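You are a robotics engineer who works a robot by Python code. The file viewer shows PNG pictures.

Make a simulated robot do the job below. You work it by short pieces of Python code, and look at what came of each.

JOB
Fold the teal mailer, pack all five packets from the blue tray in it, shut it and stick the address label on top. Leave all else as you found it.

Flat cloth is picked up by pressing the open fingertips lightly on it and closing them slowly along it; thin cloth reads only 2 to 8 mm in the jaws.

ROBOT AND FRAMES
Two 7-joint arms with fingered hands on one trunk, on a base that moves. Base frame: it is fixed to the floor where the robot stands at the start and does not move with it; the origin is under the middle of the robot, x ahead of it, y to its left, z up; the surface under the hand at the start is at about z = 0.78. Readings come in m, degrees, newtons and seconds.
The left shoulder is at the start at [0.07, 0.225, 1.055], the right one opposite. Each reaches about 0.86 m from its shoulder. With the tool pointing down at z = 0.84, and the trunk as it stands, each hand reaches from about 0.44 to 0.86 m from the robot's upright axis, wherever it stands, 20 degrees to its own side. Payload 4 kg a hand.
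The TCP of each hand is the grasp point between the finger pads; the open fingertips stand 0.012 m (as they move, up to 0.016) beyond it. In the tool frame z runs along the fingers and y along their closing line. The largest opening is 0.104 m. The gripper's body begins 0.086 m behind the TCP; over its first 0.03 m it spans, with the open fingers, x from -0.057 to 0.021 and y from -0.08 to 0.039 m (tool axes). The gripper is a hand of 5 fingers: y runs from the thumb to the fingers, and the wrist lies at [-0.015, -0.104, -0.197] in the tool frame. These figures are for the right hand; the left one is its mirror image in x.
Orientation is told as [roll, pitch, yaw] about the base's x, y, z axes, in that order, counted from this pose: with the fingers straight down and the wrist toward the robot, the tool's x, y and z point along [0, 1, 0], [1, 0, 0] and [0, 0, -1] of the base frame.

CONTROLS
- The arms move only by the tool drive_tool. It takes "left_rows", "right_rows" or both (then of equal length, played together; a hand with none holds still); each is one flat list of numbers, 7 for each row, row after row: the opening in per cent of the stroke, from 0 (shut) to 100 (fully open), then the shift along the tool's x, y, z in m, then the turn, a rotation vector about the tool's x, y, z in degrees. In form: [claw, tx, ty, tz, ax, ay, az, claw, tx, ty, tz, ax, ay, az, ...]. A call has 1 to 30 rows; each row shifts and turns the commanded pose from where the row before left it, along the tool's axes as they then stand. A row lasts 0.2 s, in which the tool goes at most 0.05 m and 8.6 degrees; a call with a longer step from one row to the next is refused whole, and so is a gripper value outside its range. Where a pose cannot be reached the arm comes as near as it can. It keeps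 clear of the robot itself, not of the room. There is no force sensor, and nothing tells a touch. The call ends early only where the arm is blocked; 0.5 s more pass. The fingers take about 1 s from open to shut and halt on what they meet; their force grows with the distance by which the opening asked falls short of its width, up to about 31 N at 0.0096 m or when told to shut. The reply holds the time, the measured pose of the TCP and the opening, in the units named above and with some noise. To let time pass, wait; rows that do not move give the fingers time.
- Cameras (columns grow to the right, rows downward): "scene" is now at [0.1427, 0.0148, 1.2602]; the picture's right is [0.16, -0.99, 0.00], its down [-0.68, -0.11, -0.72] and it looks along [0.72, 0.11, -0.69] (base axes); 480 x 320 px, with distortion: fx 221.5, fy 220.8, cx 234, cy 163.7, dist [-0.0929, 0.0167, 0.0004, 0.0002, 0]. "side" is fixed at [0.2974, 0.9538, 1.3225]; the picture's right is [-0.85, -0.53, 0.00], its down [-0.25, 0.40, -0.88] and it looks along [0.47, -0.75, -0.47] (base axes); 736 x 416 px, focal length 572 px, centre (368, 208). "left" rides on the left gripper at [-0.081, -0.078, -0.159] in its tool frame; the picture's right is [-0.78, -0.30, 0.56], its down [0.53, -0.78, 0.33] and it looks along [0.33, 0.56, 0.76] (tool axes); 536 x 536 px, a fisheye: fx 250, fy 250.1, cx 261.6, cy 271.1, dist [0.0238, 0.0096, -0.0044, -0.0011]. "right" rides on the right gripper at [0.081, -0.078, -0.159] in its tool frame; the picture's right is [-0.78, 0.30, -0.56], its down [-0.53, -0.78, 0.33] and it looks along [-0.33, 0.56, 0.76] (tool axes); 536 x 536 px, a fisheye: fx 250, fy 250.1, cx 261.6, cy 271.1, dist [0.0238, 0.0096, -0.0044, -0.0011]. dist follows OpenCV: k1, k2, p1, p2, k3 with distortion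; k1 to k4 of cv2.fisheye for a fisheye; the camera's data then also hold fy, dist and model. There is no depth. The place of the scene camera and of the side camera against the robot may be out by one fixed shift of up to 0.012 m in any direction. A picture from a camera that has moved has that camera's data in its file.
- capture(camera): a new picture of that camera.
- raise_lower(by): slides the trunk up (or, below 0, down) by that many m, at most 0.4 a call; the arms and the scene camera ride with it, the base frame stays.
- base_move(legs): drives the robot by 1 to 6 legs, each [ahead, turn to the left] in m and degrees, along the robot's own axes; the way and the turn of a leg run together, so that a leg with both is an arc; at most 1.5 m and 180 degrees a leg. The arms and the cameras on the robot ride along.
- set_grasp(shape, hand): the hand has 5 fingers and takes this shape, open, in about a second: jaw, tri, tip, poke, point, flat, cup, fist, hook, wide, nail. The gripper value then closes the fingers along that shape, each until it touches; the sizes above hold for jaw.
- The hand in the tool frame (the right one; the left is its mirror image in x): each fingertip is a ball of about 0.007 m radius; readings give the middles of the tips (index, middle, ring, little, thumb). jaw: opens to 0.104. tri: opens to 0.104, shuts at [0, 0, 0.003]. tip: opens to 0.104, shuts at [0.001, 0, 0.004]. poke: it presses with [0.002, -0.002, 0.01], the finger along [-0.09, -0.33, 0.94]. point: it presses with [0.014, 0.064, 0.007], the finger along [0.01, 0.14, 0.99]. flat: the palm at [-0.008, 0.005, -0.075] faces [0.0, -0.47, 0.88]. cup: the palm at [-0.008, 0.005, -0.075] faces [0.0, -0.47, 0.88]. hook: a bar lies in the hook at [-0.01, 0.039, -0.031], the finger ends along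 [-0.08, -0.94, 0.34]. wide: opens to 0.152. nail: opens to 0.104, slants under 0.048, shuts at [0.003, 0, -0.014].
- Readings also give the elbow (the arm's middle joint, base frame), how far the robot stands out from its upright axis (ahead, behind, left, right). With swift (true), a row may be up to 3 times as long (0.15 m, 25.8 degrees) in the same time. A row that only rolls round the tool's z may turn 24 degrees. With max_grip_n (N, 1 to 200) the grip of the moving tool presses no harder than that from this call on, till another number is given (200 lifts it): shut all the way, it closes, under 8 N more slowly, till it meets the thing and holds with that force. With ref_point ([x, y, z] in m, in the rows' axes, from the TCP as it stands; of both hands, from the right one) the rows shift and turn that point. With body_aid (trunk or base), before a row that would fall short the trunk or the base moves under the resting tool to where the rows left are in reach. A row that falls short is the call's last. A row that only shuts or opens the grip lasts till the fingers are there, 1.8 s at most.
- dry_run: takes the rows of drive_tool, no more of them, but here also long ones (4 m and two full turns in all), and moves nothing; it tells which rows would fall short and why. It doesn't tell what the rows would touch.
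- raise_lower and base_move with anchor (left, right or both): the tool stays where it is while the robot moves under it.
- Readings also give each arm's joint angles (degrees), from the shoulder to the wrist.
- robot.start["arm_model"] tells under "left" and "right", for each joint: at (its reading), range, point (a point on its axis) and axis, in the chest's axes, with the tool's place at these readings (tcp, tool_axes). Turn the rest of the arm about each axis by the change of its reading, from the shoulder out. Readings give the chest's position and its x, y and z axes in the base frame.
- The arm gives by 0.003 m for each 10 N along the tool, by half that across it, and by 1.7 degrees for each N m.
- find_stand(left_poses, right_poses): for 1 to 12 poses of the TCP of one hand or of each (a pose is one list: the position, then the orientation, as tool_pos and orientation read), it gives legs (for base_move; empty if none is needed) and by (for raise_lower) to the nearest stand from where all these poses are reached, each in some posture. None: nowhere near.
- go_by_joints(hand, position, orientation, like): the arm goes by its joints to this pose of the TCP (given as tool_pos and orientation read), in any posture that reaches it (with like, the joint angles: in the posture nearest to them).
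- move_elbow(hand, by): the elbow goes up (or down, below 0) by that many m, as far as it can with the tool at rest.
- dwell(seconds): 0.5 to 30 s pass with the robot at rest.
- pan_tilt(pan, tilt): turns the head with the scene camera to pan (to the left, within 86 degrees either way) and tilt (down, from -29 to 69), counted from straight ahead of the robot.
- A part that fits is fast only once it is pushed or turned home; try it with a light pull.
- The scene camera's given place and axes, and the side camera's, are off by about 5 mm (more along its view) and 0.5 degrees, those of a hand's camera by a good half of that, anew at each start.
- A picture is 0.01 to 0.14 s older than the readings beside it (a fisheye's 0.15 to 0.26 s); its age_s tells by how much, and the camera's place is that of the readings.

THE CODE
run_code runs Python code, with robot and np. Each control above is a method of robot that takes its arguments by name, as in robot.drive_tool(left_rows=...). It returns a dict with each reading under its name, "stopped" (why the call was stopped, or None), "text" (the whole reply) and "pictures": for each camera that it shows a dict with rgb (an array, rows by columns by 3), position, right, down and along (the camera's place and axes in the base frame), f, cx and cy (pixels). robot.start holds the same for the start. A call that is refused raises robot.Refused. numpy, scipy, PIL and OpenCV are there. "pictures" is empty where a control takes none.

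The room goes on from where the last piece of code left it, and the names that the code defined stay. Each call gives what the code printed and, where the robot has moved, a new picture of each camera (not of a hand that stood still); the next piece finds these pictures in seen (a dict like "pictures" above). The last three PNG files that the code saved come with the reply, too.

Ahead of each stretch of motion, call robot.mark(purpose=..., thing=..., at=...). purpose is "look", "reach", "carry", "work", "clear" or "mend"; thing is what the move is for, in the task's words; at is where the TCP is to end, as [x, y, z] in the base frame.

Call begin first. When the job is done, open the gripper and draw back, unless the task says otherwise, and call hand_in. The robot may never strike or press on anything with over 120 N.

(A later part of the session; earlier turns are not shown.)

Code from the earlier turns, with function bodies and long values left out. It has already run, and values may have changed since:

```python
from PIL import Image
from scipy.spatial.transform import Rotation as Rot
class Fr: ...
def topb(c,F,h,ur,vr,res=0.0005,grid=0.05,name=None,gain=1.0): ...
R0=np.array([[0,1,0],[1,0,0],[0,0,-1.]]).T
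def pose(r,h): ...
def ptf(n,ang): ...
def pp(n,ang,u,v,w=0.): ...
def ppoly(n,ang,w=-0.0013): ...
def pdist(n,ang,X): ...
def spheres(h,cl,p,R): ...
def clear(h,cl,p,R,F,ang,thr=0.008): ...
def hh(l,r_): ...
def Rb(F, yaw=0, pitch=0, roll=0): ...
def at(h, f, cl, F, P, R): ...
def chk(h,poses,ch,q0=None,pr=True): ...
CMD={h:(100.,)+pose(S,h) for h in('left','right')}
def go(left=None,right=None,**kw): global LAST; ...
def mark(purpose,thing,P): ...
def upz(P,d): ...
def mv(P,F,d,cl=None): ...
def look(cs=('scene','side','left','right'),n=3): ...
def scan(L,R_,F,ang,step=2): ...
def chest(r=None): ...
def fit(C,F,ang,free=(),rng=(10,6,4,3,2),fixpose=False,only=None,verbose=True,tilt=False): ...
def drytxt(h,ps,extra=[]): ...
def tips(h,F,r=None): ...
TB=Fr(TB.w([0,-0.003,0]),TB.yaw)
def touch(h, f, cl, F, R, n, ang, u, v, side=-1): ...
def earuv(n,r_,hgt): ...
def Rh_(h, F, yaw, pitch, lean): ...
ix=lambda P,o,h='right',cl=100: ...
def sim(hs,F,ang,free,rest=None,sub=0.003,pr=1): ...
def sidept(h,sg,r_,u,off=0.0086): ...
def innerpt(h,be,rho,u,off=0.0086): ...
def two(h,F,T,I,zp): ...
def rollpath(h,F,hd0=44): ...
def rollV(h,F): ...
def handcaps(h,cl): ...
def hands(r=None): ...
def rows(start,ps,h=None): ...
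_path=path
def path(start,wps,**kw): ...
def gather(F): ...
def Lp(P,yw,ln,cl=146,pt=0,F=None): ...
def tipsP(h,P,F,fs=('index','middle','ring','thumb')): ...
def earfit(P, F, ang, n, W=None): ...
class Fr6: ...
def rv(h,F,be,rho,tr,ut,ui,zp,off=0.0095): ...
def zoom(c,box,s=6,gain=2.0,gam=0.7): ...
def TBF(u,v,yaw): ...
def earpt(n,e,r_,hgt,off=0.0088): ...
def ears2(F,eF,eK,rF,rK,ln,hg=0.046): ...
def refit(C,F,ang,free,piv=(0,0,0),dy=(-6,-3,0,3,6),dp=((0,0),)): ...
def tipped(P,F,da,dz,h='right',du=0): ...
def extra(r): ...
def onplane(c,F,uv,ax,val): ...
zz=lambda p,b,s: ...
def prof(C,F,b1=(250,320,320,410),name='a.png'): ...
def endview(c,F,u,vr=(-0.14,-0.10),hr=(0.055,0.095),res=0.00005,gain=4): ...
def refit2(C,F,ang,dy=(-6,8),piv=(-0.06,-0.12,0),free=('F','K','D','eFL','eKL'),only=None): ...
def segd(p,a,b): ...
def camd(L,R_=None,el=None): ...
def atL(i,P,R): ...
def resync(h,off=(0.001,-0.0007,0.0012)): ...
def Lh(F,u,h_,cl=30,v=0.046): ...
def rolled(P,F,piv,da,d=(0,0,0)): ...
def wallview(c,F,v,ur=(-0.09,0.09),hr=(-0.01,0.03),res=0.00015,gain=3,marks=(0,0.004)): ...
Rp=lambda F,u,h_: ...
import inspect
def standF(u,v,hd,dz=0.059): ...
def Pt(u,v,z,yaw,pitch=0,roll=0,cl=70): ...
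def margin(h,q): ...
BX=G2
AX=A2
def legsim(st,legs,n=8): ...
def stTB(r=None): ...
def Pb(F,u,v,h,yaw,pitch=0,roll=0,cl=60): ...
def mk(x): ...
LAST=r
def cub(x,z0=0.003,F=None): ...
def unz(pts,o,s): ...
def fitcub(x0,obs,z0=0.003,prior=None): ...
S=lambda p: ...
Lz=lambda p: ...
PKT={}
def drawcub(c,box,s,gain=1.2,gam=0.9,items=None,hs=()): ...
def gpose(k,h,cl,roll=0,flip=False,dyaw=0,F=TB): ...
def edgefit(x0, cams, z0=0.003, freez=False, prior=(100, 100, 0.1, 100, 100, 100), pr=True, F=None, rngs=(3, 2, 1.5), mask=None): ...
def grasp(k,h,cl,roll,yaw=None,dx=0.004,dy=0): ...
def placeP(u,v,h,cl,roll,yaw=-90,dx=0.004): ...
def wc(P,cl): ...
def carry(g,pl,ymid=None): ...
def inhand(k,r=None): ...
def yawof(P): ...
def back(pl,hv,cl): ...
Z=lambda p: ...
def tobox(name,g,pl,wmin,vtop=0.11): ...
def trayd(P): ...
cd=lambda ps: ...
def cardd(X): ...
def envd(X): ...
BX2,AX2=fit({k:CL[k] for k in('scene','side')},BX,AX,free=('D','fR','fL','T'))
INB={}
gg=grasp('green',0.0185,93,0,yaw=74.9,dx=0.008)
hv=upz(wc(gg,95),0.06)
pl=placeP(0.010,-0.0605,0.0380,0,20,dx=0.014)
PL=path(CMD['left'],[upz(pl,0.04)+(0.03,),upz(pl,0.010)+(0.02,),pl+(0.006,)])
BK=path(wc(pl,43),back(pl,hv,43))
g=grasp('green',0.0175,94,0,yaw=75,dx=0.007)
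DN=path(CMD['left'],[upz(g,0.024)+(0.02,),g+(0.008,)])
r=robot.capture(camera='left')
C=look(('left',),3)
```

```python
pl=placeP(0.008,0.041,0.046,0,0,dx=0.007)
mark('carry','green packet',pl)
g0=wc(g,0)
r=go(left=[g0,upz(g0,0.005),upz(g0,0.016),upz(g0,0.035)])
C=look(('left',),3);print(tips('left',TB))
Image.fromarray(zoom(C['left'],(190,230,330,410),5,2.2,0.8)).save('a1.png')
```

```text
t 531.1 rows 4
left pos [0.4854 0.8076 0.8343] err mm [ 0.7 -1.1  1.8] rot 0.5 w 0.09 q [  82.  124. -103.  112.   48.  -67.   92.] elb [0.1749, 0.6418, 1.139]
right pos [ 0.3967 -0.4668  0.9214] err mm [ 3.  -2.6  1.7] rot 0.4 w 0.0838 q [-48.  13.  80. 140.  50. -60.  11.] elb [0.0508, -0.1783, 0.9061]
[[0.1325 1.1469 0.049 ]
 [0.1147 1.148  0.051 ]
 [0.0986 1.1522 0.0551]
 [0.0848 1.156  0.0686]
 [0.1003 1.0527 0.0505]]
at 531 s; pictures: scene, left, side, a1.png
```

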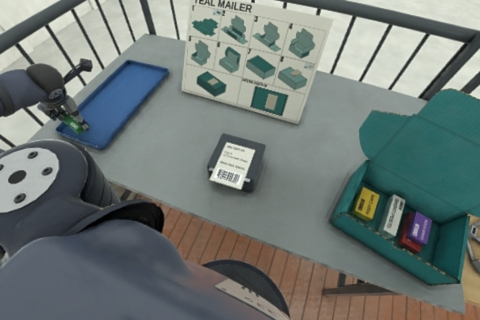

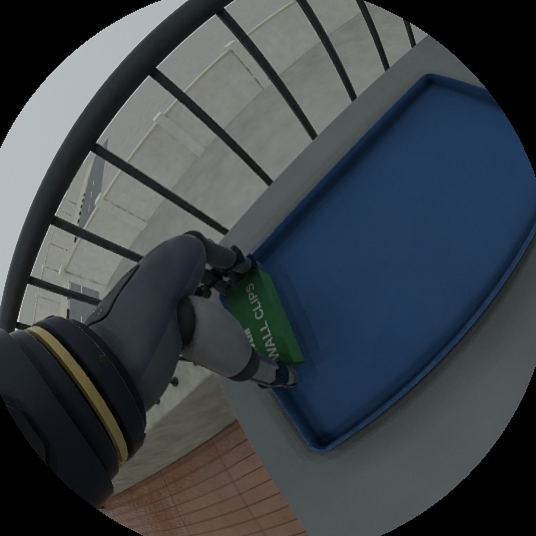

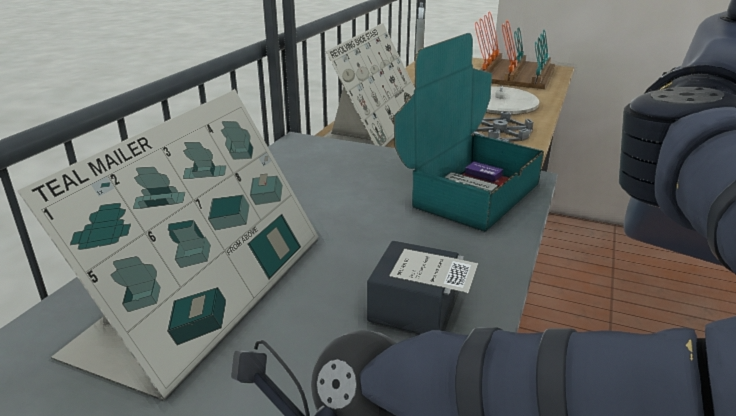

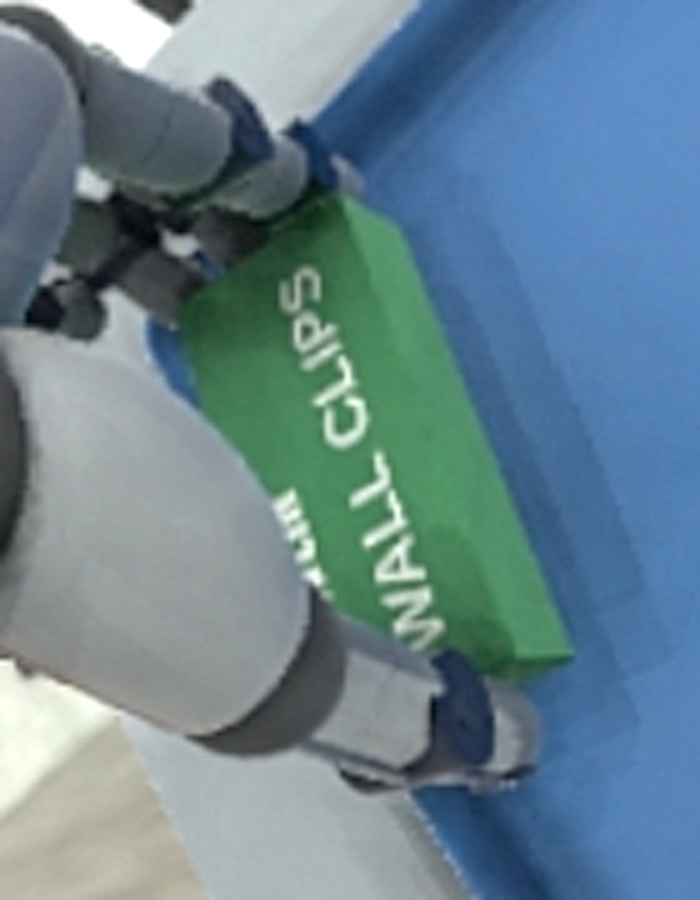

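```python
pl=placeP(0.010,0.041,0.0458,0,0,dx=0.007);pl=(0,pl[1],Rb(Fr(BX.o,BX.yaw-90),0,3,0))
b=BX.l(pl[1]);W_=carry(g0,pl)
W_[1]=(0,TB.w([0.185,0.97,0.13]),W_[1][2],0.045)
top=(0,BX.w([b[0],b[1]+0.003,0.115]),pl[2])
CR1=path(CMD['left'],W_[1:4]+[top+(0.04,)]);print(len(CR1))
if len(CR1)>30: CR1=_path(CMD['left'],W_[1:4]+[top+(0.04,)],n=30)
PL=path(top,[upz(pl,0.035)+(0.028,),upz(pl,0.009)+(0.018,),pl+(0.005,)])
print(len(CR1),cd(CR1),drytxt('left',CR1+PL));scan([wc(P,92) for P in CR1[-8:]+PL],None,BX,AX,2)
r=go(left=CR1)
C=look(('left',),3);p,R=pose(LAST,'left');HN=hands()[:1]
for k in INB:
    try: edgefit(INB[k],[(C['left'],HN)],z0=0,F=BX,prior=(10,10,0.02,3000,3000,3000))
    except Exception as e: print(k,e)
Image.fromarray(drawcub(C['left'],(170,190,450,470),3,1.7,0.85,items=[cub(x,0,BX) for x in INB.values()])).save('a1.png')
```

```text
26
26 0.14630612382066213 every row is in reach
0 []  cam-cam 529
2 []  cam-cam 494
4 []  palm-cam 454
6 []  palm-cam 395
8 []  palm-cam 371
10 []  palm-cam 380
12 []  palm-cam 383
12 []  palm-cam 383
t 536.9 rows 26
left pos [ 0.6916 -0.04    0.8979] err mm [-0.3  0.6  0.1] rot 0.3 w 0.0889 q [ 80.  12. -82.  90.  91. -57. -17.] elb [0.6451, 0.3728, 1.0602]
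right pos [ 0.3967 -0.4665  0.9217] err mm [ 3.  -2.3  2. ] rot 0.5 w 0.0838 q [-48.  13.  80. 140.  50. -60.  11.] elb [0.0501, -0.1792, 0.9027]
[ 0.0114 -0.059  -0.1244  0.0879  0.0459  0.0206  0.    ] n 82 med 0.41
[0.0153 0.0022 2.2856 0.1058 0.0299 0.0294 0.    ] n 99 med 0.22
[0.0085 0.0676 3.9102 0.0727 0.0417 0.0244 0.    ] n 102 med 0.04
at 537 s; pictures: scene, left, side, a1.png
```

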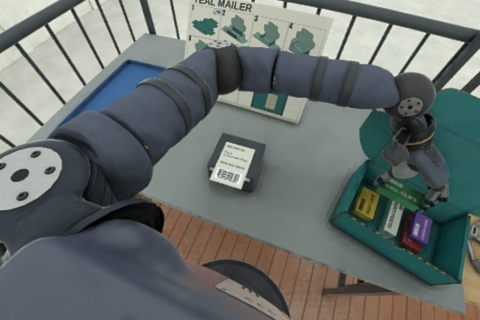

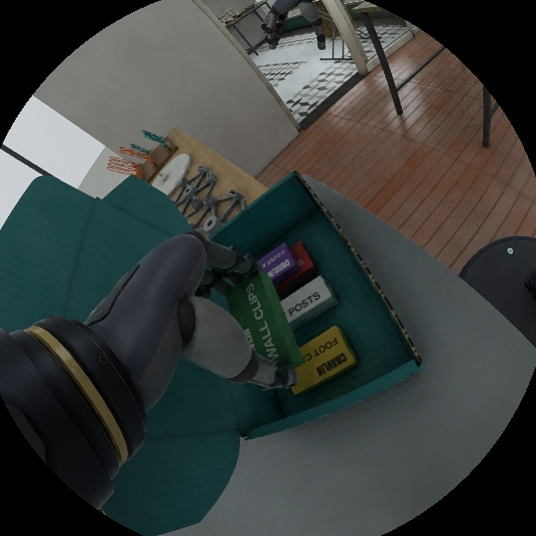

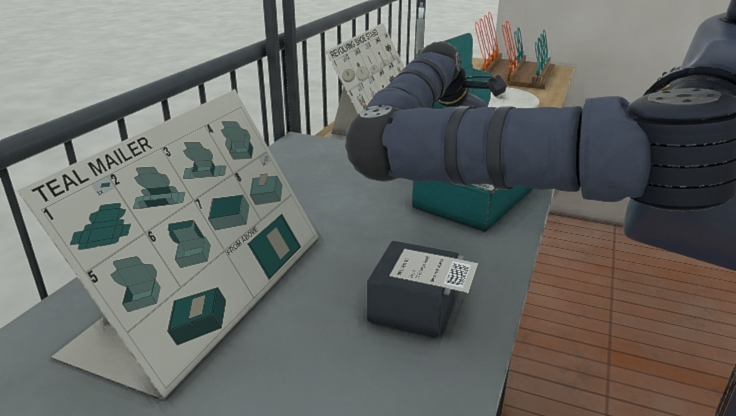

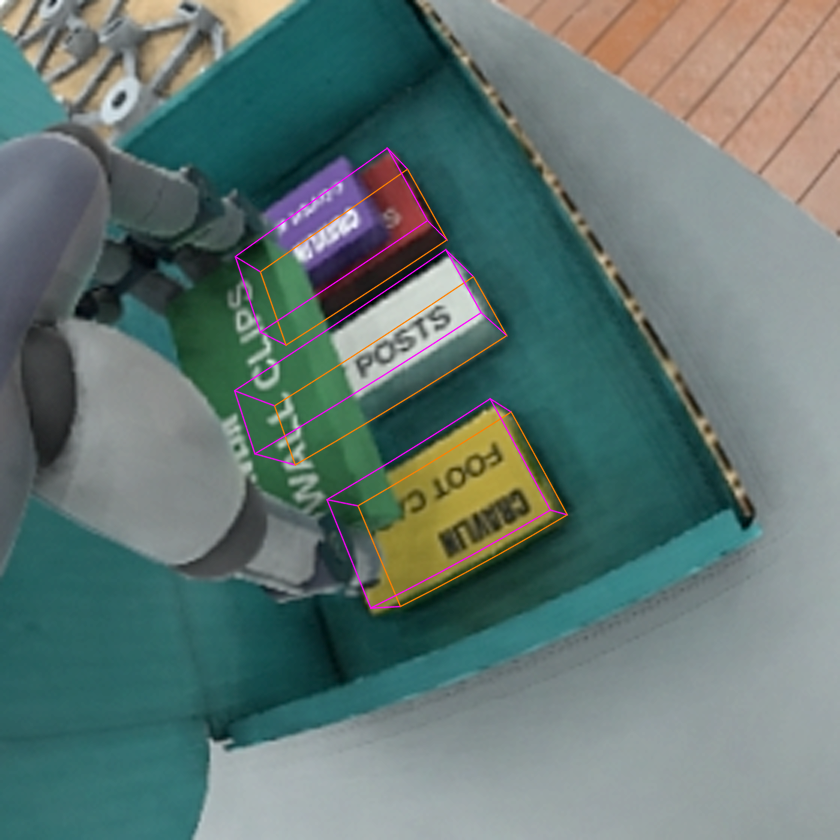

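```python
pl=upz(pl,0.0015)
PL=path(CMD['left'],[upz(pl,0.035)+(0.028,),upz(pl,0.009)+(0.018,),pl+(0.005,)])
r=go(left=PL)
if not r['stopped'] and pose(r,'left')[0][2]-pl[1][2]<0.006:
    up=upz(wc(pl,94),0.075)
    mark('clear','green packet',up);r=go(left=[wc(pl,94)],max_grip_n=200)
    r=go(left=path(CMD['left'],[upz(wc(pl,94),0.022)+(0.014,),up+(0.03,)]))
C=look(n=4)
Image.fromarray(zoom(C['left'],(120,130,470,480),2.6,1.8,0.85)).save('a1.png')
Image.fromarray(zoom(C['scene'],(320,130,480,300),5,1.2,0.85)).save('a2.png')
```

```text
t 538.1 rows 5
left pos [ 0.6926 -0.0457  0.8293] err mm [ 0.9 -2.1  2. ] rot 0.4 w 0.0889 q [ 74.  11. -86.  86.  88. -51. -20.] elb [0.6407, 0.3678, 1.0285]
right pos [ 0.3969 -0.4671  0.9213] err mm [ 3.2 -2.9  1.6] rot 0.4 w 0.0838 q [-48.  14.  81. 141.  51. -61.  12.] elb [0.0527, -0.1819, 0.9046]
t 539.4 rows 1
left pos [ 0.6926 -0.0458  0.8292] err mm [ 0.9 -2.2  1.9] rot 0.4 w 0.0973 q [ 74.  11. -86.  86.  88. -51. -20.] elb [0.6407, 0.3678, 1.0285]
right pos [ 0.3968 -0.467   0.9213] err mm [ 3.1 -2.8  1.6] rot 0.4 w 0.0838 q [-48.  14.  81. 140.  51. -61.  12.] elb [0.0527, -0.1819, 0.9046]
t 541.1 rows 4
left pos [ 0.6927 -0.0434  0.9059] err mm [1.  0.2 3.6] rot 0.3 w 0.0969 q [ 81.  12. -82.  89.  92. -57. -16.] elb [0.6465, 0.3696, 1.0653]
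right pos [ 0.3967 -0.4669  0.9211] err mm [ 3.  -2.7  1.4] rot 0.3 w 0.0838 q [-48.  14.  81. 141.  51. -61.  12.] elb [0.0486, -0.1799, 0.9007]
at 541 s; pictures: scene, left, side, a1.png, a2.png
```

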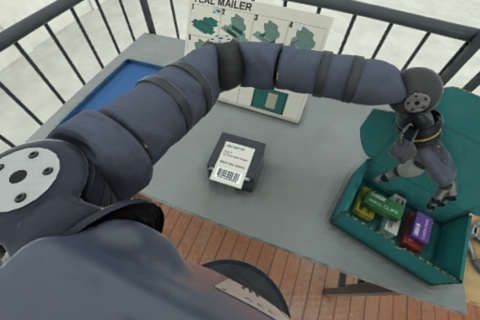

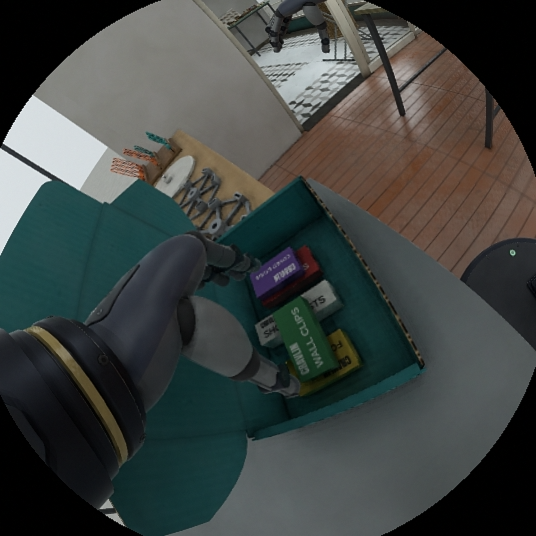

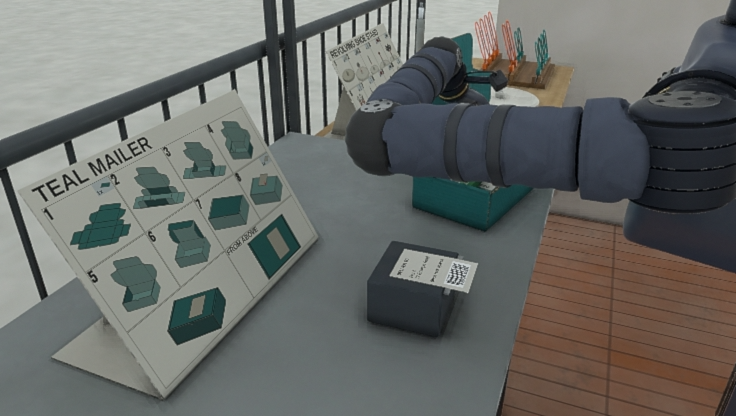

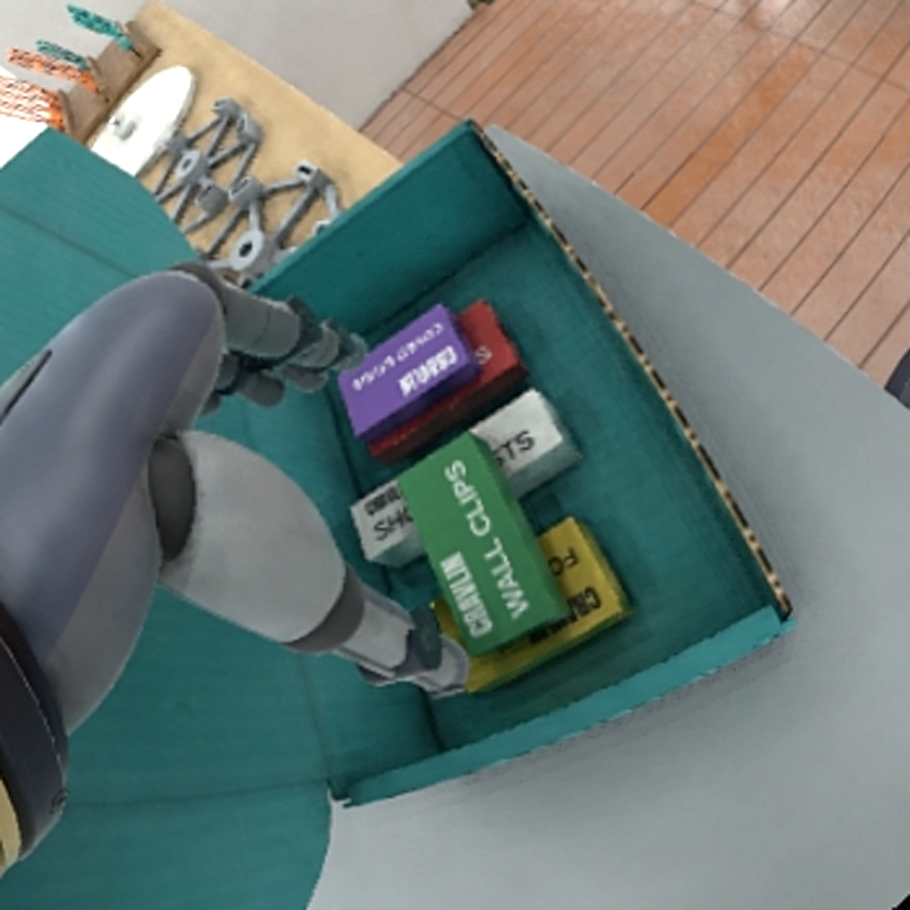

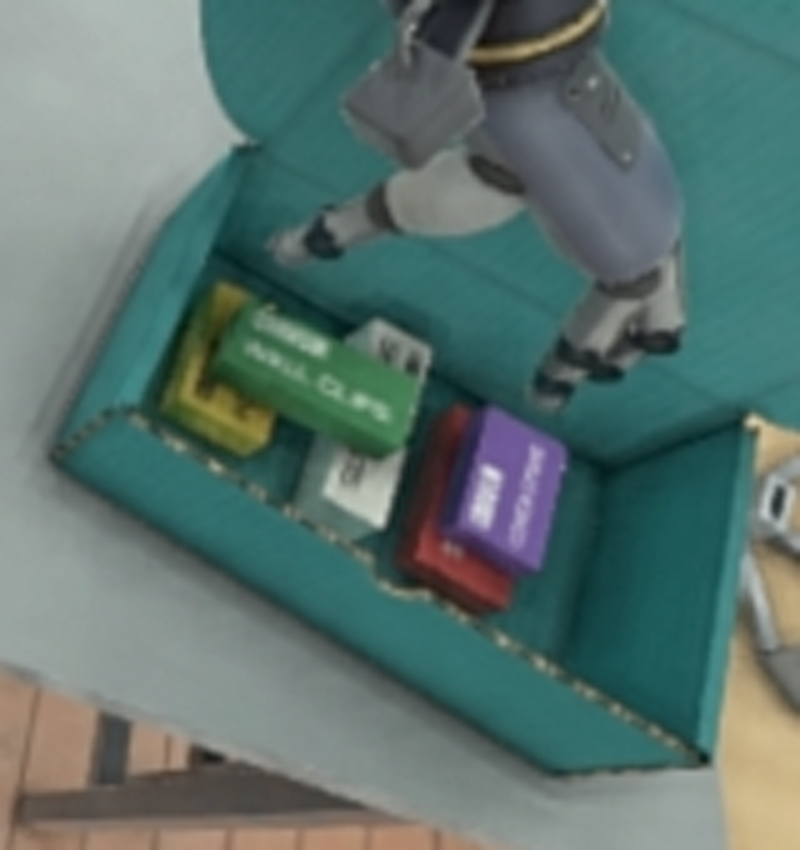

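```python
C=look(n=6);CN=C
BX3,AX3=fit({k:C[k] for k in('scene','side','left')},BX,AX,free=('D','fR','fL','T','K','F'))
print(BX.l(BX3.o),BX3.yaw-BX.yaw)
for n in('K','D','T','fL','sL','tL','iL','F'):
    print(n,np.round(ppoly(n,AX3),4).tolist())
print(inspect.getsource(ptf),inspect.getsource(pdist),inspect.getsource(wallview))
Image.fromarray(topb(C['left'],BX3,0.079,(-0.1,0.11),(-0.15,0.2),0.0003,0.01,None,2.0)).save('a1.png')
Image.fromarray(zoom(C['left'],(200,380,330,500),7,2.0,0.8)).save('a2.png')
```

```text
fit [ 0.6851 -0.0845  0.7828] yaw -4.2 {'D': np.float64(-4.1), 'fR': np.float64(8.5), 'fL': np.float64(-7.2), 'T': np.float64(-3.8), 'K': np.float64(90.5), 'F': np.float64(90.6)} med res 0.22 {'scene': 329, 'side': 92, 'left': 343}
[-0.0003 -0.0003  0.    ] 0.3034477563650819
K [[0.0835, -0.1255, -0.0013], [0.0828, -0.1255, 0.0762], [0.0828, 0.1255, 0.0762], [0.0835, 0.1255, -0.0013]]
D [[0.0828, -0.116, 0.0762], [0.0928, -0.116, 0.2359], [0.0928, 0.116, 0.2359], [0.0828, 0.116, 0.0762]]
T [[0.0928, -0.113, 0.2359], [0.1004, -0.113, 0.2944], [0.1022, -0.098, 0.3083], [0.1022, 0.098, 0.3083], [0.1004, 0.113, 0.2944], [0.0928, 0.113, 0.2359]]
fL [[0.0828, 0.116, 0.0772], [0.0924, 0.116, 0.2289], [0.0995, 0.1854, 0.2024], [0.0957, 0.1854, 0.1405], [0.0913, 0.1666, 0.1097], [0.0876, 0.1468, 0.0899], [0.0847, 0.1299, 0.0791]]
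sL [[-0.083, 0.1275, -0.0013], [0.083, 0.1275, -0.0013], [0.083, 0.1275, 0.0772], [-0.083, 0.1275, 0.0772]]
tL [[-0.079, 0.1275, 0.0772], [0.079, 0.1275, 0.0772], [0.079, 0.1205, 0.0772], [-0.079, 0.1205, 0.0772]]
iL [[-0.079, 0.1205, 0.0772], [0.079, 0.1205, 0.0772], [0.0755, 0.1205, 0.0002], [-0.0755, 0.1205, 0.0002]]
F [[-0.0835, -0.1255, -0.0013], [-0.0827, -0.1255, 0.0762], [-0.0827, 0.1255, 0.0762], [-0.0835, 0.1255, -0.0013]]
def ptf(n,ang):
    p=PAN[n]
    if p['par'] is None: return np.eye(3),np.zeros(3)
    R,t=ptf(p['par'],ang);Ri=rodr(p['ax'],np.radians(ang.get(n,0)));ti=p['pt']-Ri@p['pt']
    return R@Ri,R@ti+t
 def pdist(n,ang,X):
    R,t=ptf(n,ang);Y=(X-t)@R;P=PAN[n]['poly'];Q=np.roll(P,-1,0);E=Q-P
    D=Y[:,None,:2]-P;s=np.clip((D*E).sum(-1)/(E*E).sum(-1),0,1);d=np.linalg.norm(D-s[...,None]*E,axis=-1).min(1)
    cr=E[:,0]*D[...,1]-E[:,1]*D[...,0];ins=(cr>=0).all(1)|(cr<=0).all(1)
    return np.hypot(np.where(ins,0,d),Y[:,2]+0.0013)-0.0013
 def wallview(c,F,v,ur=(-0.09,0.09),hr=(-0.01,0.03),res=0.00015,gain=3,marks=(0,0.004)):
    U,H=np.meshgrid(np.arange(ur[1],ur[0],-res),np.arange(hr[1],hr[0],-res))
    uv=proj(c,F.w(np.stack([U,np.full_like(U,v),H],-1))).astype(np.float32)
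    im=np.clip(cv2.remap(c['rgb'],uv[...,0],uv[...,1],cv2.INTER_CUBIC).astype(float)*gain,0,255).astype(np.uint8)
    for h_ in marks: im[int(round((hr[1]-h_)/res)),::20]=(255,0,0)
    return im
at 541 s; pictures: a1.png, a2.png
```

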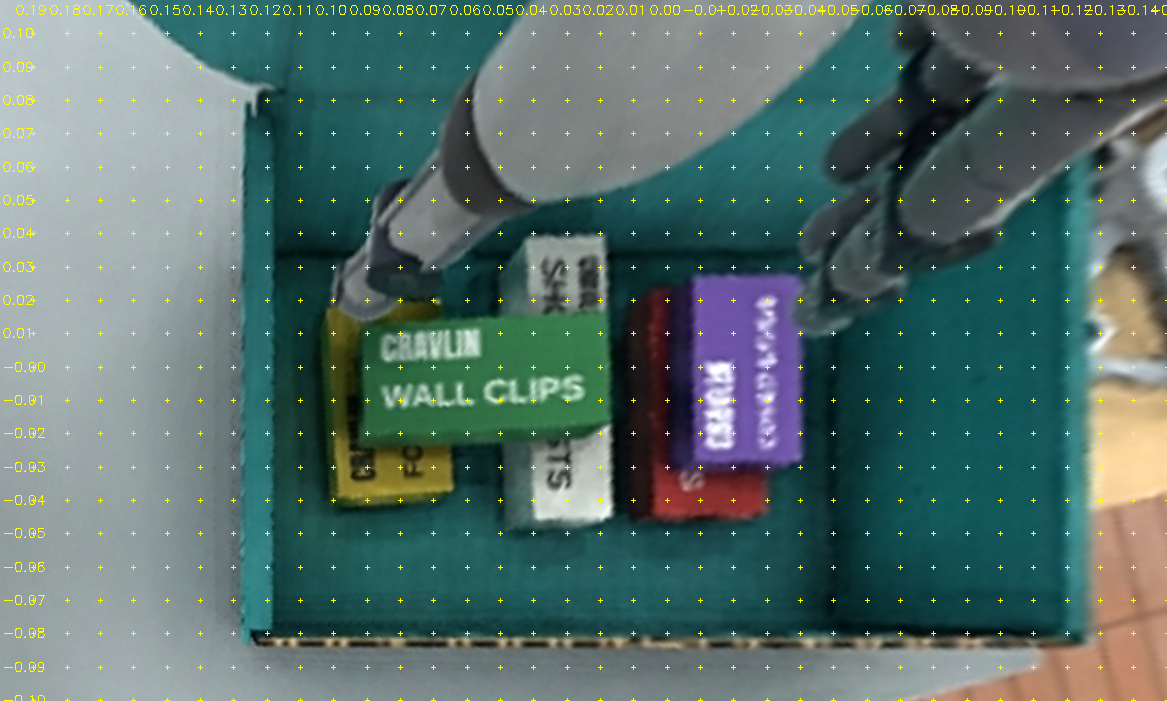

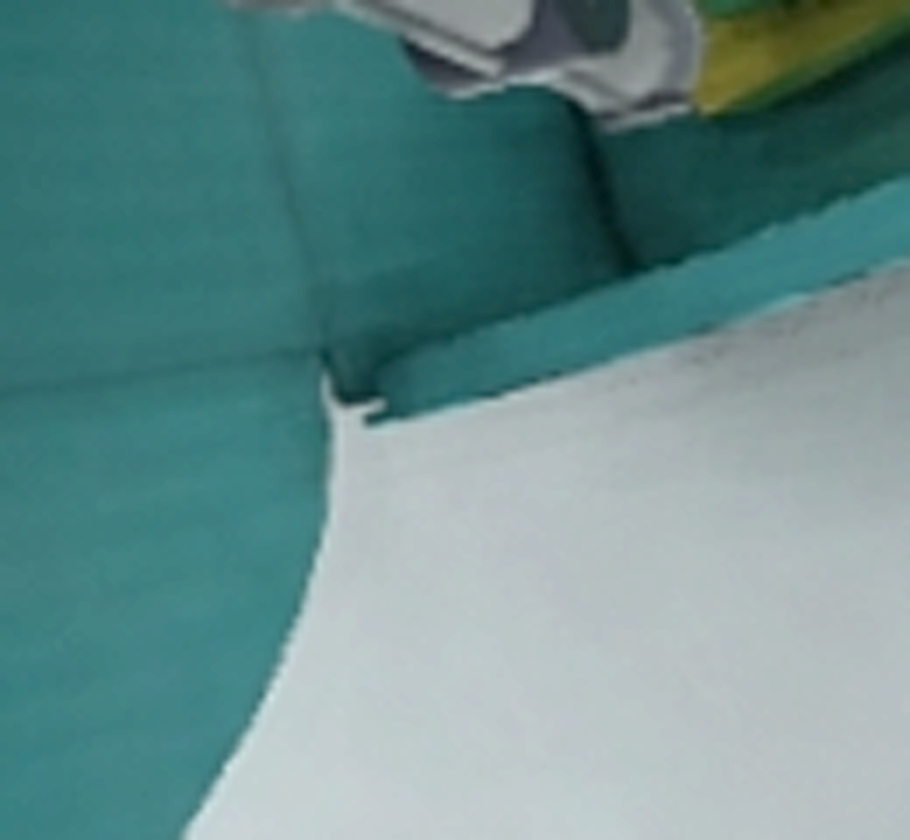

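```python
BX=Fr((BX.o+BX3.o+BX2.o)/3,(BX.yaw+BX3.yaw+BX2.yaw)/3)
AX=dict(AX);AX.update(K=90,F=90,D=-4.8,T=4,fL=0,fR=8.5)
def An(**k): a=dict(AX);a.update(k);return a
def Rtuck(p,lean):  # pitch p about V, leaning in the tuck's plane (wrist to the right)
    return BX.R@Rot.from_euler('y',-p,degrees=True).as_matrix()@Rot.from_euler('x',lean,degrees=True).as_matrix()@R0
VT=-0.05;TT=0.046
def tuckP(D,T,p,cl,lean=28,t=TT,mode='mid'):
    a=An(D=D,T=T);R=Rtuck(p,lean);Rp_,_=ptf('T',a)
    if mode=='mid': return (cl,BX.w(pp('T',a,0.321+t,VT,-0.0013))-R@np.array([0,0,0.0035]),R)
    return at('right','middle',cl,BX,pp('T',a,0.321+t-0.005,VT-0.009,-0.0013-0.0085),R)
def flapP(h,D,f,yaw,pitch,cl=50,s=0.088,w=0.052,T=0,lean=0,pen=0):
    n='fL' if h=='left' else 'fR';sg=1 if h=='left' else -1;a=An(D=D,T=T,**{n:f})
    P=touch(h,'index',cl,BX,Rh_(h,BX,yaw,pitch,lean),n,a,0.161+s,sg*(0.116+w));Rp_,_=ptf(n,a)
    return (cl,P[1]+BX.R@Rp_[:,2]*pen,P[2])
S_=np.linspace(0,1,9);ch=chest()
Tk=[(-4.8-7.2*s,4+108*s) for s in S_]
pit=[np.interp(T+D,[0,55,100],[12,68,88]) for D,T in Tk]
RK=[tuckP(D,T,p,5+9*max(0,(T+D-78)/22),mode='mid' if T+D<78 else 'f') for (D,T),p in zip(Tk,pit)]
fs=np.linspace(0,96,9)
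LK=[flapP('left',D,f,np.interp(f,[0,96],[60,86]),np.interp(f,[0,96],[18,36])) for (D,T),f in zip(Tk,fs)]
print('right');chk('right',RK,ch,[50,30,-40,110,20,-80,40]);print('left');chk('left',LK,ch,LAST['left_joint angles'])
for (D,T),f,l,r_ in zip(Tk,fs,LK,RK):
    a=An(D=D,T=T,fL=f);print('%.0f %.0f %.0f'%(D,T,f),clear('left',*l,BX,a,0.006),clear('right',*r_,BX,a,0.015),hh(l,r_),np.round(BX.l(r_[1]),3))
```

```text
right
   [ 48.  41.  -8. 114.  60. -90.  41.] err 0 mm 0 deg elbow [ 0.47 -0.33  0.96]
   [ 37.  41.  -2. 123.  55. -80.  37.] err 0 mm 0 deg elbow [ 0.44 -0.33  0.93]
   [ 24.  38.   5. 129.  50. -67.  31.] err 0 mm 0 deg elbow [ 0.4  -0.31  0.89]
   [ 13.  34.  10. 132.  47. -51.  21.] err 0 mm 0 deg elbow [ 0.36 -0.29  0.85]
   [  3.  33.   9. 132.  49. -29.   9.] err 0 mm 0 deg elbow [ 0.31 -0.28  0.84]
   [ -3.  38.   5. 129.  50. -10.   5.] err 0 mm 0 deg elbow [ 0.28 -0.3   0.85]
   [ -5.  42.   0. 126.  48.   4.   4.] err 0 mm 0 deg elbow [ 0.27 -0.32  0.87]
   [ -6.  44.  -5. 122.  44.  16.   5.] err 0 mm 0 deg elbow [ 0.27 -0.33  0.87]
   [ -4.  44. -10. 116.  39.  27.   6.] err 0 mm 0 deg elbow [ 0.27 -0.33  0.88]
left
   [ 76.  40. -75. 102.  81. -43.  -1.] err 0 mm 0 deg elbow [0.59 0.53 1.05]
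   [ 74.  42. -73. 103.  86. -41.  -7.] err 0 mm 0 deg elbow [0.59 0.54 1.05]
   [ 71.  43. -72. 104.  90. -40. -14.] err 0 mm 0 deg elbow [0.58 0.54 1.04]
   [ 69.  44. -70. 105.  95. -39. -20.] err 0 mm 0 deg elbow [0.57 0.54 1.03]
   [ 67.  43. -68. 105.  99. -39. -26.] err 0 mm 0 deg elbow [0.57 0.54 1.02]
   [ 65.  42. -67. 104. 103. -39. -32.] err 0 mm 0 deg elbow [0.57 0.54 1.01]
   [ 63.  40. -64. 102. 107. -40. -39.] err 0 mm 0 deg elbow [0.57 0.53 1.  ]
   [ 61.  38. -62.  99. 112. -42. -45.] err 0 mm 0 deg elbow [0.58 0.52 0.99]
   [ 59.  34. -60.  96. 115. -45. -51.] err 0 mm 0 deg elbow [0.58 0.5  0.98]
-5 4 0 ['fL:indexP -0'] ['T:indexT 0'] indexP-indexT 214 [ 0.097 -0.052  0.285]
-6 18 12 ['fL:indexP -0'] ['T:indexT 0'] indexP-indexT 219 [ 0.089 -0.052  0.283]
-7 31 24 ['fL:indexP -0'] ['T:indexT 0'] indexP-indexT 219 [ 0.081 -0.052  0.28 ]
-8 44 36 ['fL:indexP -0'] ['T:indexT 0'] indexP-indexT 215 [ 0.074 -0.052  0.274]
-8 58 48 ['fL:indexP -0'] ['T:indexT 0'] indexP-indexT 207 [ 0.069 -0.052  0.266]
-9 72 60 ['fL:indexT -0'] ['T:indexT 1'] indexP-indexT 196 [ 0.066 -0.052  0.257]
-10 85 72 ['fL:indexT -0'] ['T:indexT 1'] indexM-thumbT 185 [ 0.064 -0.052  0.246]
-11 98 84 ['fL:indexT -0'] ['T:middleT 0'] indexT-thumbT 172 [ 0.064 -0.051  0.233]
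-12 112 96 ['fL:middleT -0'] ['F:wrist 11', 'eFR:wrist 13', 'sR:wrist 9', 'tR:wrist 11', 'iR:wrist 15', 'T:middleT -0'] indexT-thumbT 159 [ 0.066 -0.051  0.22 ]
at 541 s; pictures: none, as the robot has not moved
```

```python
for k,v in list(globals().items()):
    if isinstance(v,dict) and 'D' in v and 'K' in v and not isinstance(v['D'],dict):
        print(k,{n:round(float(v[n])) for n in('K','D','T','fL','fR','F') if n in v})
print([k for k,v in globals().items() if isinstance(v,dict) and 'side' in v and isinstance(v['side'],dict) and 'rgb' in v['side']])
import os;print(sorted(os.listdir('.'))[:60])
```

```text
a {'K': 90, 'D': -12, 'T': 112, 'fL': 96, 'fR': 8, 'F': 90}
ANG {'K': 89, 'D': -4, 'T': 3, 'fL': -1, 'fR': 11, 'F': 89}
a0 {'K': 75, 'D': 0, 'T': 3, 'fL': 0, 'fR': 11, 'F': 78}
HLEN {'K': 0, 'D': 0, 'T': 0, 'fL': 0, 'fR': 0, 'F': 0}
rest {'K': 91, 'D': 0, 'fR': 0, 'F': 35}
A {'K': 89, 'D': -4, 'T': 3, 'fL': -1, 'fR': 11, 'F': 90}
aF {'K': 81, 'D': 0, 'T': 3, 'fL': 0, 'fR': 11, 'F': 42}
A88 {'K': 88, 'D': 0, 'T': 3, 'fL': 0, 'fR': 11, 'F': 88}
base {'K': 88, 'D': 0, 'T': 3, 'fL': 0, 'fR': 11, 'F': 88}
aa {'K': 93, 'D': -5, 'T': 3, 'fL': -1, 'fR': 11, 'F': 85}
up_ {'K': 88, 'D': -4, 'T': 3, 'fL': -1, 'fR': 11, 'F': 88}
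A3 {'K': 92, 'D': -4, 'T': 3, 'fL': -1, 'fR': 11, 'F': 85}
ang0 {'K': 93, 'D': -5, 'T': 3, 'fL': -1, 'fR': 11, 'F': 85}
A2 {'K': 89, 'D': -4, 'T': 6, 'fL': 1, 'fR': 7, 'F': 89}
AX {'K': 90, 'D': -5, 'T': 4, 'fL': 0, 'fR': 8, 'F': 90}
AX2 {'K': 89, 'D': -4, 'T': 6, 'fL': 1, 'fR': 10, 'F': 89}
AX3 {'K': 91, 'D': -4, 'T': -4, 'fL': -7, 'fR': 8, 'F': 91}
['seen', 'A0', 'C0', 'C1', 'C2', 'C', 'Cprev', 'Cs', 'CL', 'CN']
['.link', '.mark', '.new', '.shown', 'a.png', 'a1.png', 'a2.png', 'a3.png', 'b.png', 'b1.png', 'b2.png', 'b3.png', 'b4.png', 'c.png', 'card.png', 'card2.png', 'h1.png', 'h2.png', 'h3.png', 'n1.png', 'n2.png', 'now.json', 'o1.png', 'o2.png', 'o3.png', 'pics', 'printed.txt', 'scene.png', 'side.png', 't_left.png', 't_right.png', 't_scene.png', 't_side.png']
at 541 s; pictures: none, as the robot has not moved
```

```python
VT=-0.055
for lean in(42,50):
    Tk=[(-4.8,4+108*s) for s in S_]
    pit=[np.interp(T+D,[0,60,107],[10,72,93]) for D,T in Tk]
    RK=[tuckP(D,T,p,5,lean) for (D,T),p in zip(Tk,pit)]
    print('lean',lean);chk('right',RK,ch,[50,30,-40,110,20,-80,40])
    for (D,T),r_ in zip(Tk,RK):
        a=An(D=D,T=T);X,r,N=spheres('right',*r_);d=pdist('T',a,BX.l(X))-r;N=np.array(N)
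        print('%.0f %.0f'%(D,T),[s for s in clear('right',*r_,BX,a,0.025) if not s.startswith('T:')],{n:round(d[N==n].min()*1000,1) for n in('indexT','middleT','ringT','littleT','indexM','middleM','ringM','littleM','thumbT','thumbM')})
```

```text
lean 42
   [ 41.  37.   2. 110.  68. -87.  39.] err 0 mm 0 deg elbow [ 0.46 -0.32  0.93]
   [ 31.  35.   9. 118.  66. -77.  31.] err 0 mm 0 deg elbow [ 0.43 -0.3   0.89]
   [ 21.  30.  15. 123.  66. -66.  19.] err 0 mm 0 deg elbow [ 0.4  -0.28  0.86]
   [ 13.  23.  20. 125.  72. -55.   0.] err 0 mm 0 deg elbow [ 0.36 -0.24  0.82]
   [  8.  14.  24. 124.  85. -50. -27.] err 0 mm 0 deg elbow [ 0.35 -0.19  0.8 ]
   [  7.   6.  27. 120.  97. -53. -48.] err 0 mm 0 deg elbow [ 0.34 -0.15  0.79]
   [  7.   2.  29. 117. 104. -57. -60.] err 0 mm 0 deg elbow [ 0.34 -0.13  0.79]
   [  8.  -2.  31. 112. 111. -62. -71.] err 0 mm 0 deg elbow [ 0.35 -0.11  0.79]
   [  9.  -4.  32. 107. 116. -67. -81.] err 0 mm 0 deg elbow [ 0.36 -0.09  0.79]
-5 4 [] {'indexT': np.float64(0.2), 'middleT': np.float64(2.4), 'ringT': np.float64(4.9), 'littleT': np.float64(6.8), 'indexM': np.float64(5.4), 'middleM': np.float64(7.5), 'ringM': np.float64(10.1), 'littleM': np.float64(11.9), 'thumbT': np.float64(2.0), 'thumbM': np.float64(9.1)}
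-5 18 [] {'indexT': np.float64(0.3), 'middleT': np.float64(2.3), 'ringT': np.float64(4.8), 'littleT': np.float64(6.7), 'indexM': np.float64(5.5), 'middleM': np.float64(7.5), 'ringM': np.float64(10.1), 'littleM': np.float64(11.9), 'thumbT': np.float64(2.0), 'thumbM': np.float64(9.0)}
-5 31 [] {'indexT': np.float64(0.2), 'middleT': np.float64(2.4), 'ringT': np.float64(5.0), 'littleT': np.float64(6.8), 'indexM': np.float64(5.3), 'middleM': np.float64(7.5), 'ringM': np.float64(10.1), 'littleM': np.float64(11.9), 'thumbT': np.float64(2.0), 'thumbM': np.float64(9.1)}
-5 44 [] {'indexT': np.float64(0.2), 'middleT': np.float64(2.4), 'ringT': np.float64(5.1), 'littleT': np.float64(6.9), 'indexM': np.float64(5.2), 'middleM': np.float64(7.5), 'ringM': np.float64(10.1), 'littleM': np.float64(12.0), 'thumbT': np.float64(1.9), 'thumbM': np.float64(9.1)}
-5 58 [] {'indexT': np.float64(0.1), 'middleT': np.float64(2.5), 'ringT': np.float64(5.2), 'littleT': np.float64(7.1), 'indexM': np.float64(5.1), 'middleM': np.float64(7.4), 'ringM': np.float64(10.1), 'littleM': np.float64(12.0), 'thumbT': np.float64(1.9), 'thumbM': np.float64(9.2)}
-5 72 [] {'indexT': np.float64(0.5), 'middleT': np.float64(2.1), 'ringT': np.float64(4.3), 'littleT': np.float64(6.2), 'indexM': np.float64(6.1), 'middleM': np.float64(7.8), 'ringM': np.float64(10.0), 'littleM': np.float64(11.8), 'thumbT': np.float64(2.0), 'thumbM': np.float64(8.7)}
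-5 85 ['D:littleT 23'] {'indexT': np.float64(1.0), 'middleT': np.float64(1.2), 'ringT': np.float64(2.3), 'littleT': np.float64(4.1), 'indexM': np.float64(8.1), 'middleM': np.float64(8.3), 'ringM': np.float64(9.4), 'littleM': np.float64(11.2), 'thumbT': np.float64(2.1), 'thumbM': np.float64(7.4)}
-5 98 ['D:littleT 21'] {'indexT': np.float64(1.5), 'middleT': np.float64(0.1), 'ringT': np.float64(0.2), 'littleT': np.float64(1.8), 'indexM': np.float64(9.9), 'middleM': np.float64(8.6), 'ringM': np.float64(8.6), 'littleM': np.float64(10.2), 'thumbT': np.float64(2.0), 'thumbM': np.float64(5.7)}
-5 112 ['D:littleT 19', 'fR:littleT 25'] {'indexT': np.float64(1.7), 'middleT': np.float64(-1.1), 'ringT': np.float64(-2.2), 'littleT': np.float64(-0.7), 'indexM': np.float64(11.3), 'middleM': np.float64(8.5), 'ringM': np.float64(7.4), 'littleM': np.float64(8.9), 'thumbT': np.float64(1.7), 'thumbM': np.float64(3.8)}
lean 50
   [ 38.  37.   4. 108.  74. -82.  39.] err 0 mm 0 deg elbow [ 0.45 -0.31  0.92]
   [ 29.  34.  11. 115.  73. -73.  29.] err 0 mm 0 deg elbow [ 0.42 -0.3   0.89]
   [ 20.  28.  17. 119.  75. -64.  14.] err 0 mm 0 deg elbow [ 0.39 -0.27  0.85]
   [ 14.  21.  22. 120.  82. -58.  -6.] err 0 mm 0 deg elbow [ 0.37 -0.23  0.82]
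   [ 12.  12.  26. 118.  94. -57. -30.] err 0 mm 0 deg elbow [ 0.37 -0.18  0.8 ]
   [ 11.   6.  29. 114. 103. -61. -48.] err 0 mm 0 deg elbow [ 0.37 -0.15  0.8 ]
   [ 11.   2.  31. 111. 108. -65. -58.] err 0 mm 0 deg elbow [ 0.37 -0.13  0.79]
   [ 12.  -0.  32. 107. 113. -70. -68.] err 0 mm 0 deg elbow [ 0.37 -0.12  0.79]
   [ 14.  -2.  34. 102. 117. -75. -77.] err 0 mm 0 deg elbow [ 0.38 -0.11  0.8 ]
-5 4 ['D:littleT 22'] {'indexT': np.float64(0.1), 'middleT': np.float64(2.6), 'ringT': np.float64(5.5), 'littleT': np.float64(7.9), 'indexM': np.float64(5.5), 'middleM': np.float64(8.0), 'ringM': np.float64(10.9), 'littleM': np.float64(13.3), 'thumbT': np.float64(2.0), 'thumbM': np.float64(8.8)}
-5 18 ['D:littleT 22'] {'indexT': np.float64(0.2), 'middleT': np.float64(2.5), 'ringT': np.float64(5.4), 'littleT': np.float64(7.8), 'indexM': np.float64(5.6), 'middleM': np.float64(8.0), 'ringM': np.float64(10.9), 'littleM': np.float64(13.2), 'thumbT': np.float64(2.0), 'thumbM': np.float64(8.7)}
-5 31 ['D:littleT 22'] {'indexT': np.float64(0.1), 'middleT': np.float64(2.6), 'ringT': np.float64(5.5), 'littleT': np.float64(7.9), 'indexM': np.float64(5.5), 'middleM': np.float64(8.0), 'ringM': np.float64(10.9), 'littleM': np.float64(13.3), 'thumbT': np.float64(2.0), 'thumbM': np.float64(8.8)}
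-5 44 ['D:littleT 22'] {'indexT': np.float64(0.1), 'middleT': np.float64(2.6), 'ringT': np.float64(5.7), 'littleT': np.float64(8.1), 'indexM': np.float64(5.4), 'middleM': np.float64(7.9), 'ringM': np.float64(11.0), 'littleM': np.float64(13.4), 'thumbT': np.float64(1.9), 'thumbM': np.float64(8.8)}
-5 58 ['D:littleT 23'] {'indexT': np.float64(0.0), 'middleT': np.float64(2.7), 'ringT': np.float64(5.8), 'littleT': np.float64(8.2), 'indexM': np.float64(5.2), 'middleM': np.float64(7.9), 'ringM': np.float64(11.0), 'littleM': np.float64(13.4), 'thumbT': np.float64(1.9), 'thumbM': np.float64(8.9)}
-5 72 ['D:littleT 21'] {'indexT': np.float64(0.4), 'middleT': np.float64(2.3), 'ringT': np.float64(4.8), 'littleT': np.float64(7.0), 'indexM': np.float64(6.2), 'middleM': np.float64(8.1), 'ringM': np.float64(10.6), 'littleM': np.float64(12.9), 'thumbT': np.float64(2.0), 'thumbM': np.float64(8.5)}
-5 85 ['D:littleT 18'] {'indexT': np.float64(1.0), 'middleT': np.float64(1.2), 'ringT': np.float64(2.4), 'littleT': np.float64(4.2), 'indexM': np.float64(8.2), 'middleM': np.float64(8.3), 'ringM': np.float64(9.5), 'littleM': np.float64(11.3), 'thumbT': np.float64(2.1), 'thumbM': np.float64(7.3)}
-5 98 ['D:littleT 15'] {'indexT': np.float64(1.5), 'middleT': np.float64(0.0), 'ringT': np.float64(-0.2), 'littleT': np.float64(1.1), 'indexM': np.float64(9.8), 'middleM': np.float64(8.3), 'ringM': np.float64(8.1), 'littleM': np.float64(9.4), 'thumbT': np.float64(2.0), 'thumbM': np.float64(5.9)}
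-5 112 ['D:littleT 13', 'fR:littleT 22'] {'indexT': np.float64(1.9), 'middleT': np.float64(-1.3), 'ringT': np.float64(-2.9), 'littleT': np.float64(-2.1), 'indexM': np.float64(11.1), 'middleM': np.float64(7.9), 'ringM': np.float64(6.3), 'littleM': np.float64(7.1), 'thumbT': np.float64(1.7), 'thumbM': np.float64(4.2)}
at 541 s; pictures: none, as the robot has not moved
```

```python
LEAN=42;D0=-4.8
def tuckS(T,cl=1,lam=None):
    lam=np.interp(T,[4,45,85,112],[22,20,0,-12]) if lam is None else lam
    return tuckP(D0,T,T+D0+lam,cl,LEAN)
def flapS(h,D,f,T=0,pen=0,cl=50,s=0.088,w=0.052):
    return flapP(h,D,f,np.interp(f,[0,96],[62,84]),np.interp(f,[0,60,96],[4,26,36]),cl,s,w,T,np.interp(f,[0,60,96],[10,3,0]),pen)
for h in('left','right'):
    fs=np.linspace(0,96,7);K_=[flapS(h,D0,f,60) for f in fs];n='fL' if h=='left' else 'fR'
    chk(h,K_,ch,LAST['left_joint angles'] if h=='left' else [40,40,-20,110,60,-70,20])
    for f,P in zip(fs,K_):
        a=An(D=D0,T=60,**{n:f});print('  ',f,clear(h,*P,BX,a,0.012),np.round(BX.l(P[1]),3))
# approaches
l0=flapS('left',D0,0,pen=-0.012);print(BX.l(l0[1]),tipsP('left',l0,BX))
l1=(60,BX.w([0.01,0.16,0.135]),Rh_('left',BX,84,4,0));l2=(50,BX.w([0.075,0.285,0.165]),Rh_('left',BX,72,4,6));l3=mv(l0,BX,[0.006,0.055,0.0])
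LA=path(CMD['left'],[l1+(0.04,),l2+(0.04,),l3+(0.03,),l0+(0.02,)])
resync('right',(0.001,-0.001,0.001))
r0=tuckS(4,38,18);r1=(45,r0[1]-r0[2][:,2]*0.035+[0,0,0.03],r0[2])
rm=(60,BX.w([-0.06,-0.26,0.28]),Rb(BX,-10,22,28))
RA=path(CMD['right'],[rm+(0.047,),r1+(0.04,),r0+(0.018,)])
print(len(LA),len(RA),drytxt('left',LA),drytxt('right',RA+[tuckS(T) for T in(20,40,60,80,100,112)]))
scan(LA,RA,BX,AX,1)
chk('right',RA[::3]+[r0],ch,LAST['right_joint angles'])
```

```text
[ 83.  33. -77.  90.  98. -59.  -6.] err 0 mm 0 deg elbow [0.62 0.49 1.08]
   [ 79.  37. -75.  95.  99. -55. -12.] err 0 mm 0 deg elbow [0.61 0.51 1.07]
   [ 75.  40. -72.  99. 100. -50. -17.] err 0 mm 0 deg elbow [0.59 0.53 1.05]
   [ 71.  41. -70. 102. 102. -45. -24.] err 0 mm 0 deg elbow [0.58 0.53 1.04]
   [ 66.  41. -68. 103. 105. -42. -31.] err 0 mm 0 deg elbow [0.58 0.53 1.02]
   [ 63.  40. -65. 103. 108. -40. -39.] err 0 mm 0 deg elbow [0.58 0.53 1.  ]
   [ 58.  37. -62. 100. 113. -41. -48.] err 0 mm 0 deg elbow [0.57 0.51 0.98]
   0.0 ['fL:indexP -0'] [0.091 0.2   0.163]
   16.0 ['fL:indexP -0'] [0.08  0.202 0.161]
   32.0 ['fL:indexP -0'] [0.068 0.199 0.159]
   48.0 ['fL:indexP -0'] [0.056 0.19  0.157]
   64.0 ['fL:indexT -0'] [0.047 0.178 0.155]
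   80.0 ['fL:indexT -0'] [0.042 0.164 0.154]
   96.0 ['D:littleT 11', 'fL:middleT -0'] [0.041 0.148 0.152]
   [  53.   47.  -15.   69.   88. -105.  -48.] err 0 mm 0 deg elbow [ 0.47 -0.35  0.99]
   [  49.   48.  -10.   71.   93. -104.  -53.] err 0 mm 0 deg elbow [ 0.45 -0.36  0.98]
   [  44.   48.   -5.   73.   98. -103.  -57.] err 0 mm 0 deg elbow [ 0.44 -0.36  0.97]
   [  39.   48.   -1.   75.  103. -103.  -61.] err 0 mm 0 deg elbow [ 0.43 -0.36  0.95]
   [  35.   46.    3.   77.  106. -103.  -63.] err 0 mm 0 deg elbow [ 0.42 -0.35  0.94]
   [  33.   44.    4.   77.  109. -103.  -66.] err 0 mm 0 deg elbow [ 0.42 -0.34  0.93]
   [  33.   42.    5.   76.  112. -104.  -68.] err 0 mm 0 deg elbow [ 0.42 -0.33  0.92]
   0.0 ['fR:indexP -0'] [ 0.091 -0.2    0.163]
   16.0 ['fR:indexP -0'] [ 0.08  -0.202  0.161]
   32.0 ['fR:indexP -0'] [ 0.068 -0.199  0.159]
   48.0 ['fR:indexP -0'] [ 0.056 -0.19   0.157]
   64.0 ['fR:indexT -0'] [ 0.047 -0.178  0.155]
   80.0 ['fR:indexT -0'] [ 0.042 -0.164  0.154]
   96.0 ['D:littleT 11', 'fR:middleT -0'] [ 0.041 -0.148  0.152]
[0.103  0.2003 0.1621] [[0.1128 0.168  0.1621]
 [0.1276 0.1756 0.1586]
 [0.1434 0.183  0.1597]
 [0.0869 0.2296 0.1573]]
11 19 every row is in reach right hand would fall short: row 25 (row 25: joint 1, 6 at its end (1 is at the shoulder); short by 0.005 m and 3.0 degrees; another posture of the arm reaches the last pose; with body_aid the robot looks for a place from which the rows are in reach)
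0 [] [] palm-cam 393
1 [] [] palm-cam 425
2 [] [] palm-cam 457
3 [] [] palm-cam 494
4 [] [] indexP-indexT 530
5 [] [] indexP-indexT 543
6 [] [] indexP-indexT 531
7 [] [] indexP-indexT 495
8 [] [] indexP-indexT 448
9 [] [] palm-indexT 396
10 [] [] palm-indexT 343
11 [] [] palm-indexT 312
12 [] [] palm-indexT 286
13 [] [] palm-indexT 266
14 [] [] palm-indexT 254
15 [] [] palm-indexT 244
16 [] [] palm-indexT 232
17 [] [] palm-indexT 221
18 [] [] palm-indexT 214
18 [] [] palm-indexT 214
   [-49.  20.  83. 139.  61. -63.  11.] err 0 mm 0 deg elbow [ 0.05 -0.22  0.91]
   [-46.  38.  85. 132.  82. -68.  13.] err 0 mm 0 deg elbow [ 0.1  -0.31  0.94]
   [-42.  55.  78. 126.  93. -64.  18.] err 0 mm 0 deg elbow [ 0.16 -0.37  0.98]
   [-42.  73.  69. 120.  99. -53.  28.] err 0 mm 0 deg elbow [ 0.22 -0.42  1.05]
   [-48.  94.  65. 113. 107. -38.  34.] err 0 mm 0 deg elbow [ 0.3  -0.43  1.14]
   [-51. 103.  65. 111. 107. -32.  39.] err 0 mm 0 deg elbow [ 0.34 -0.42  1.16]
   [-56. 104.  60. 113.  99. -24.  44.] err 0 mm 0 deg elbow [ 0.35 -0.42  1.16]
   [-56. 104.  60. 113.  99. -24.  44.] err 0 mm 0 deg elbow [ 0.35 -0.42  1.16]
at 541 s; pictures: scene, side
```

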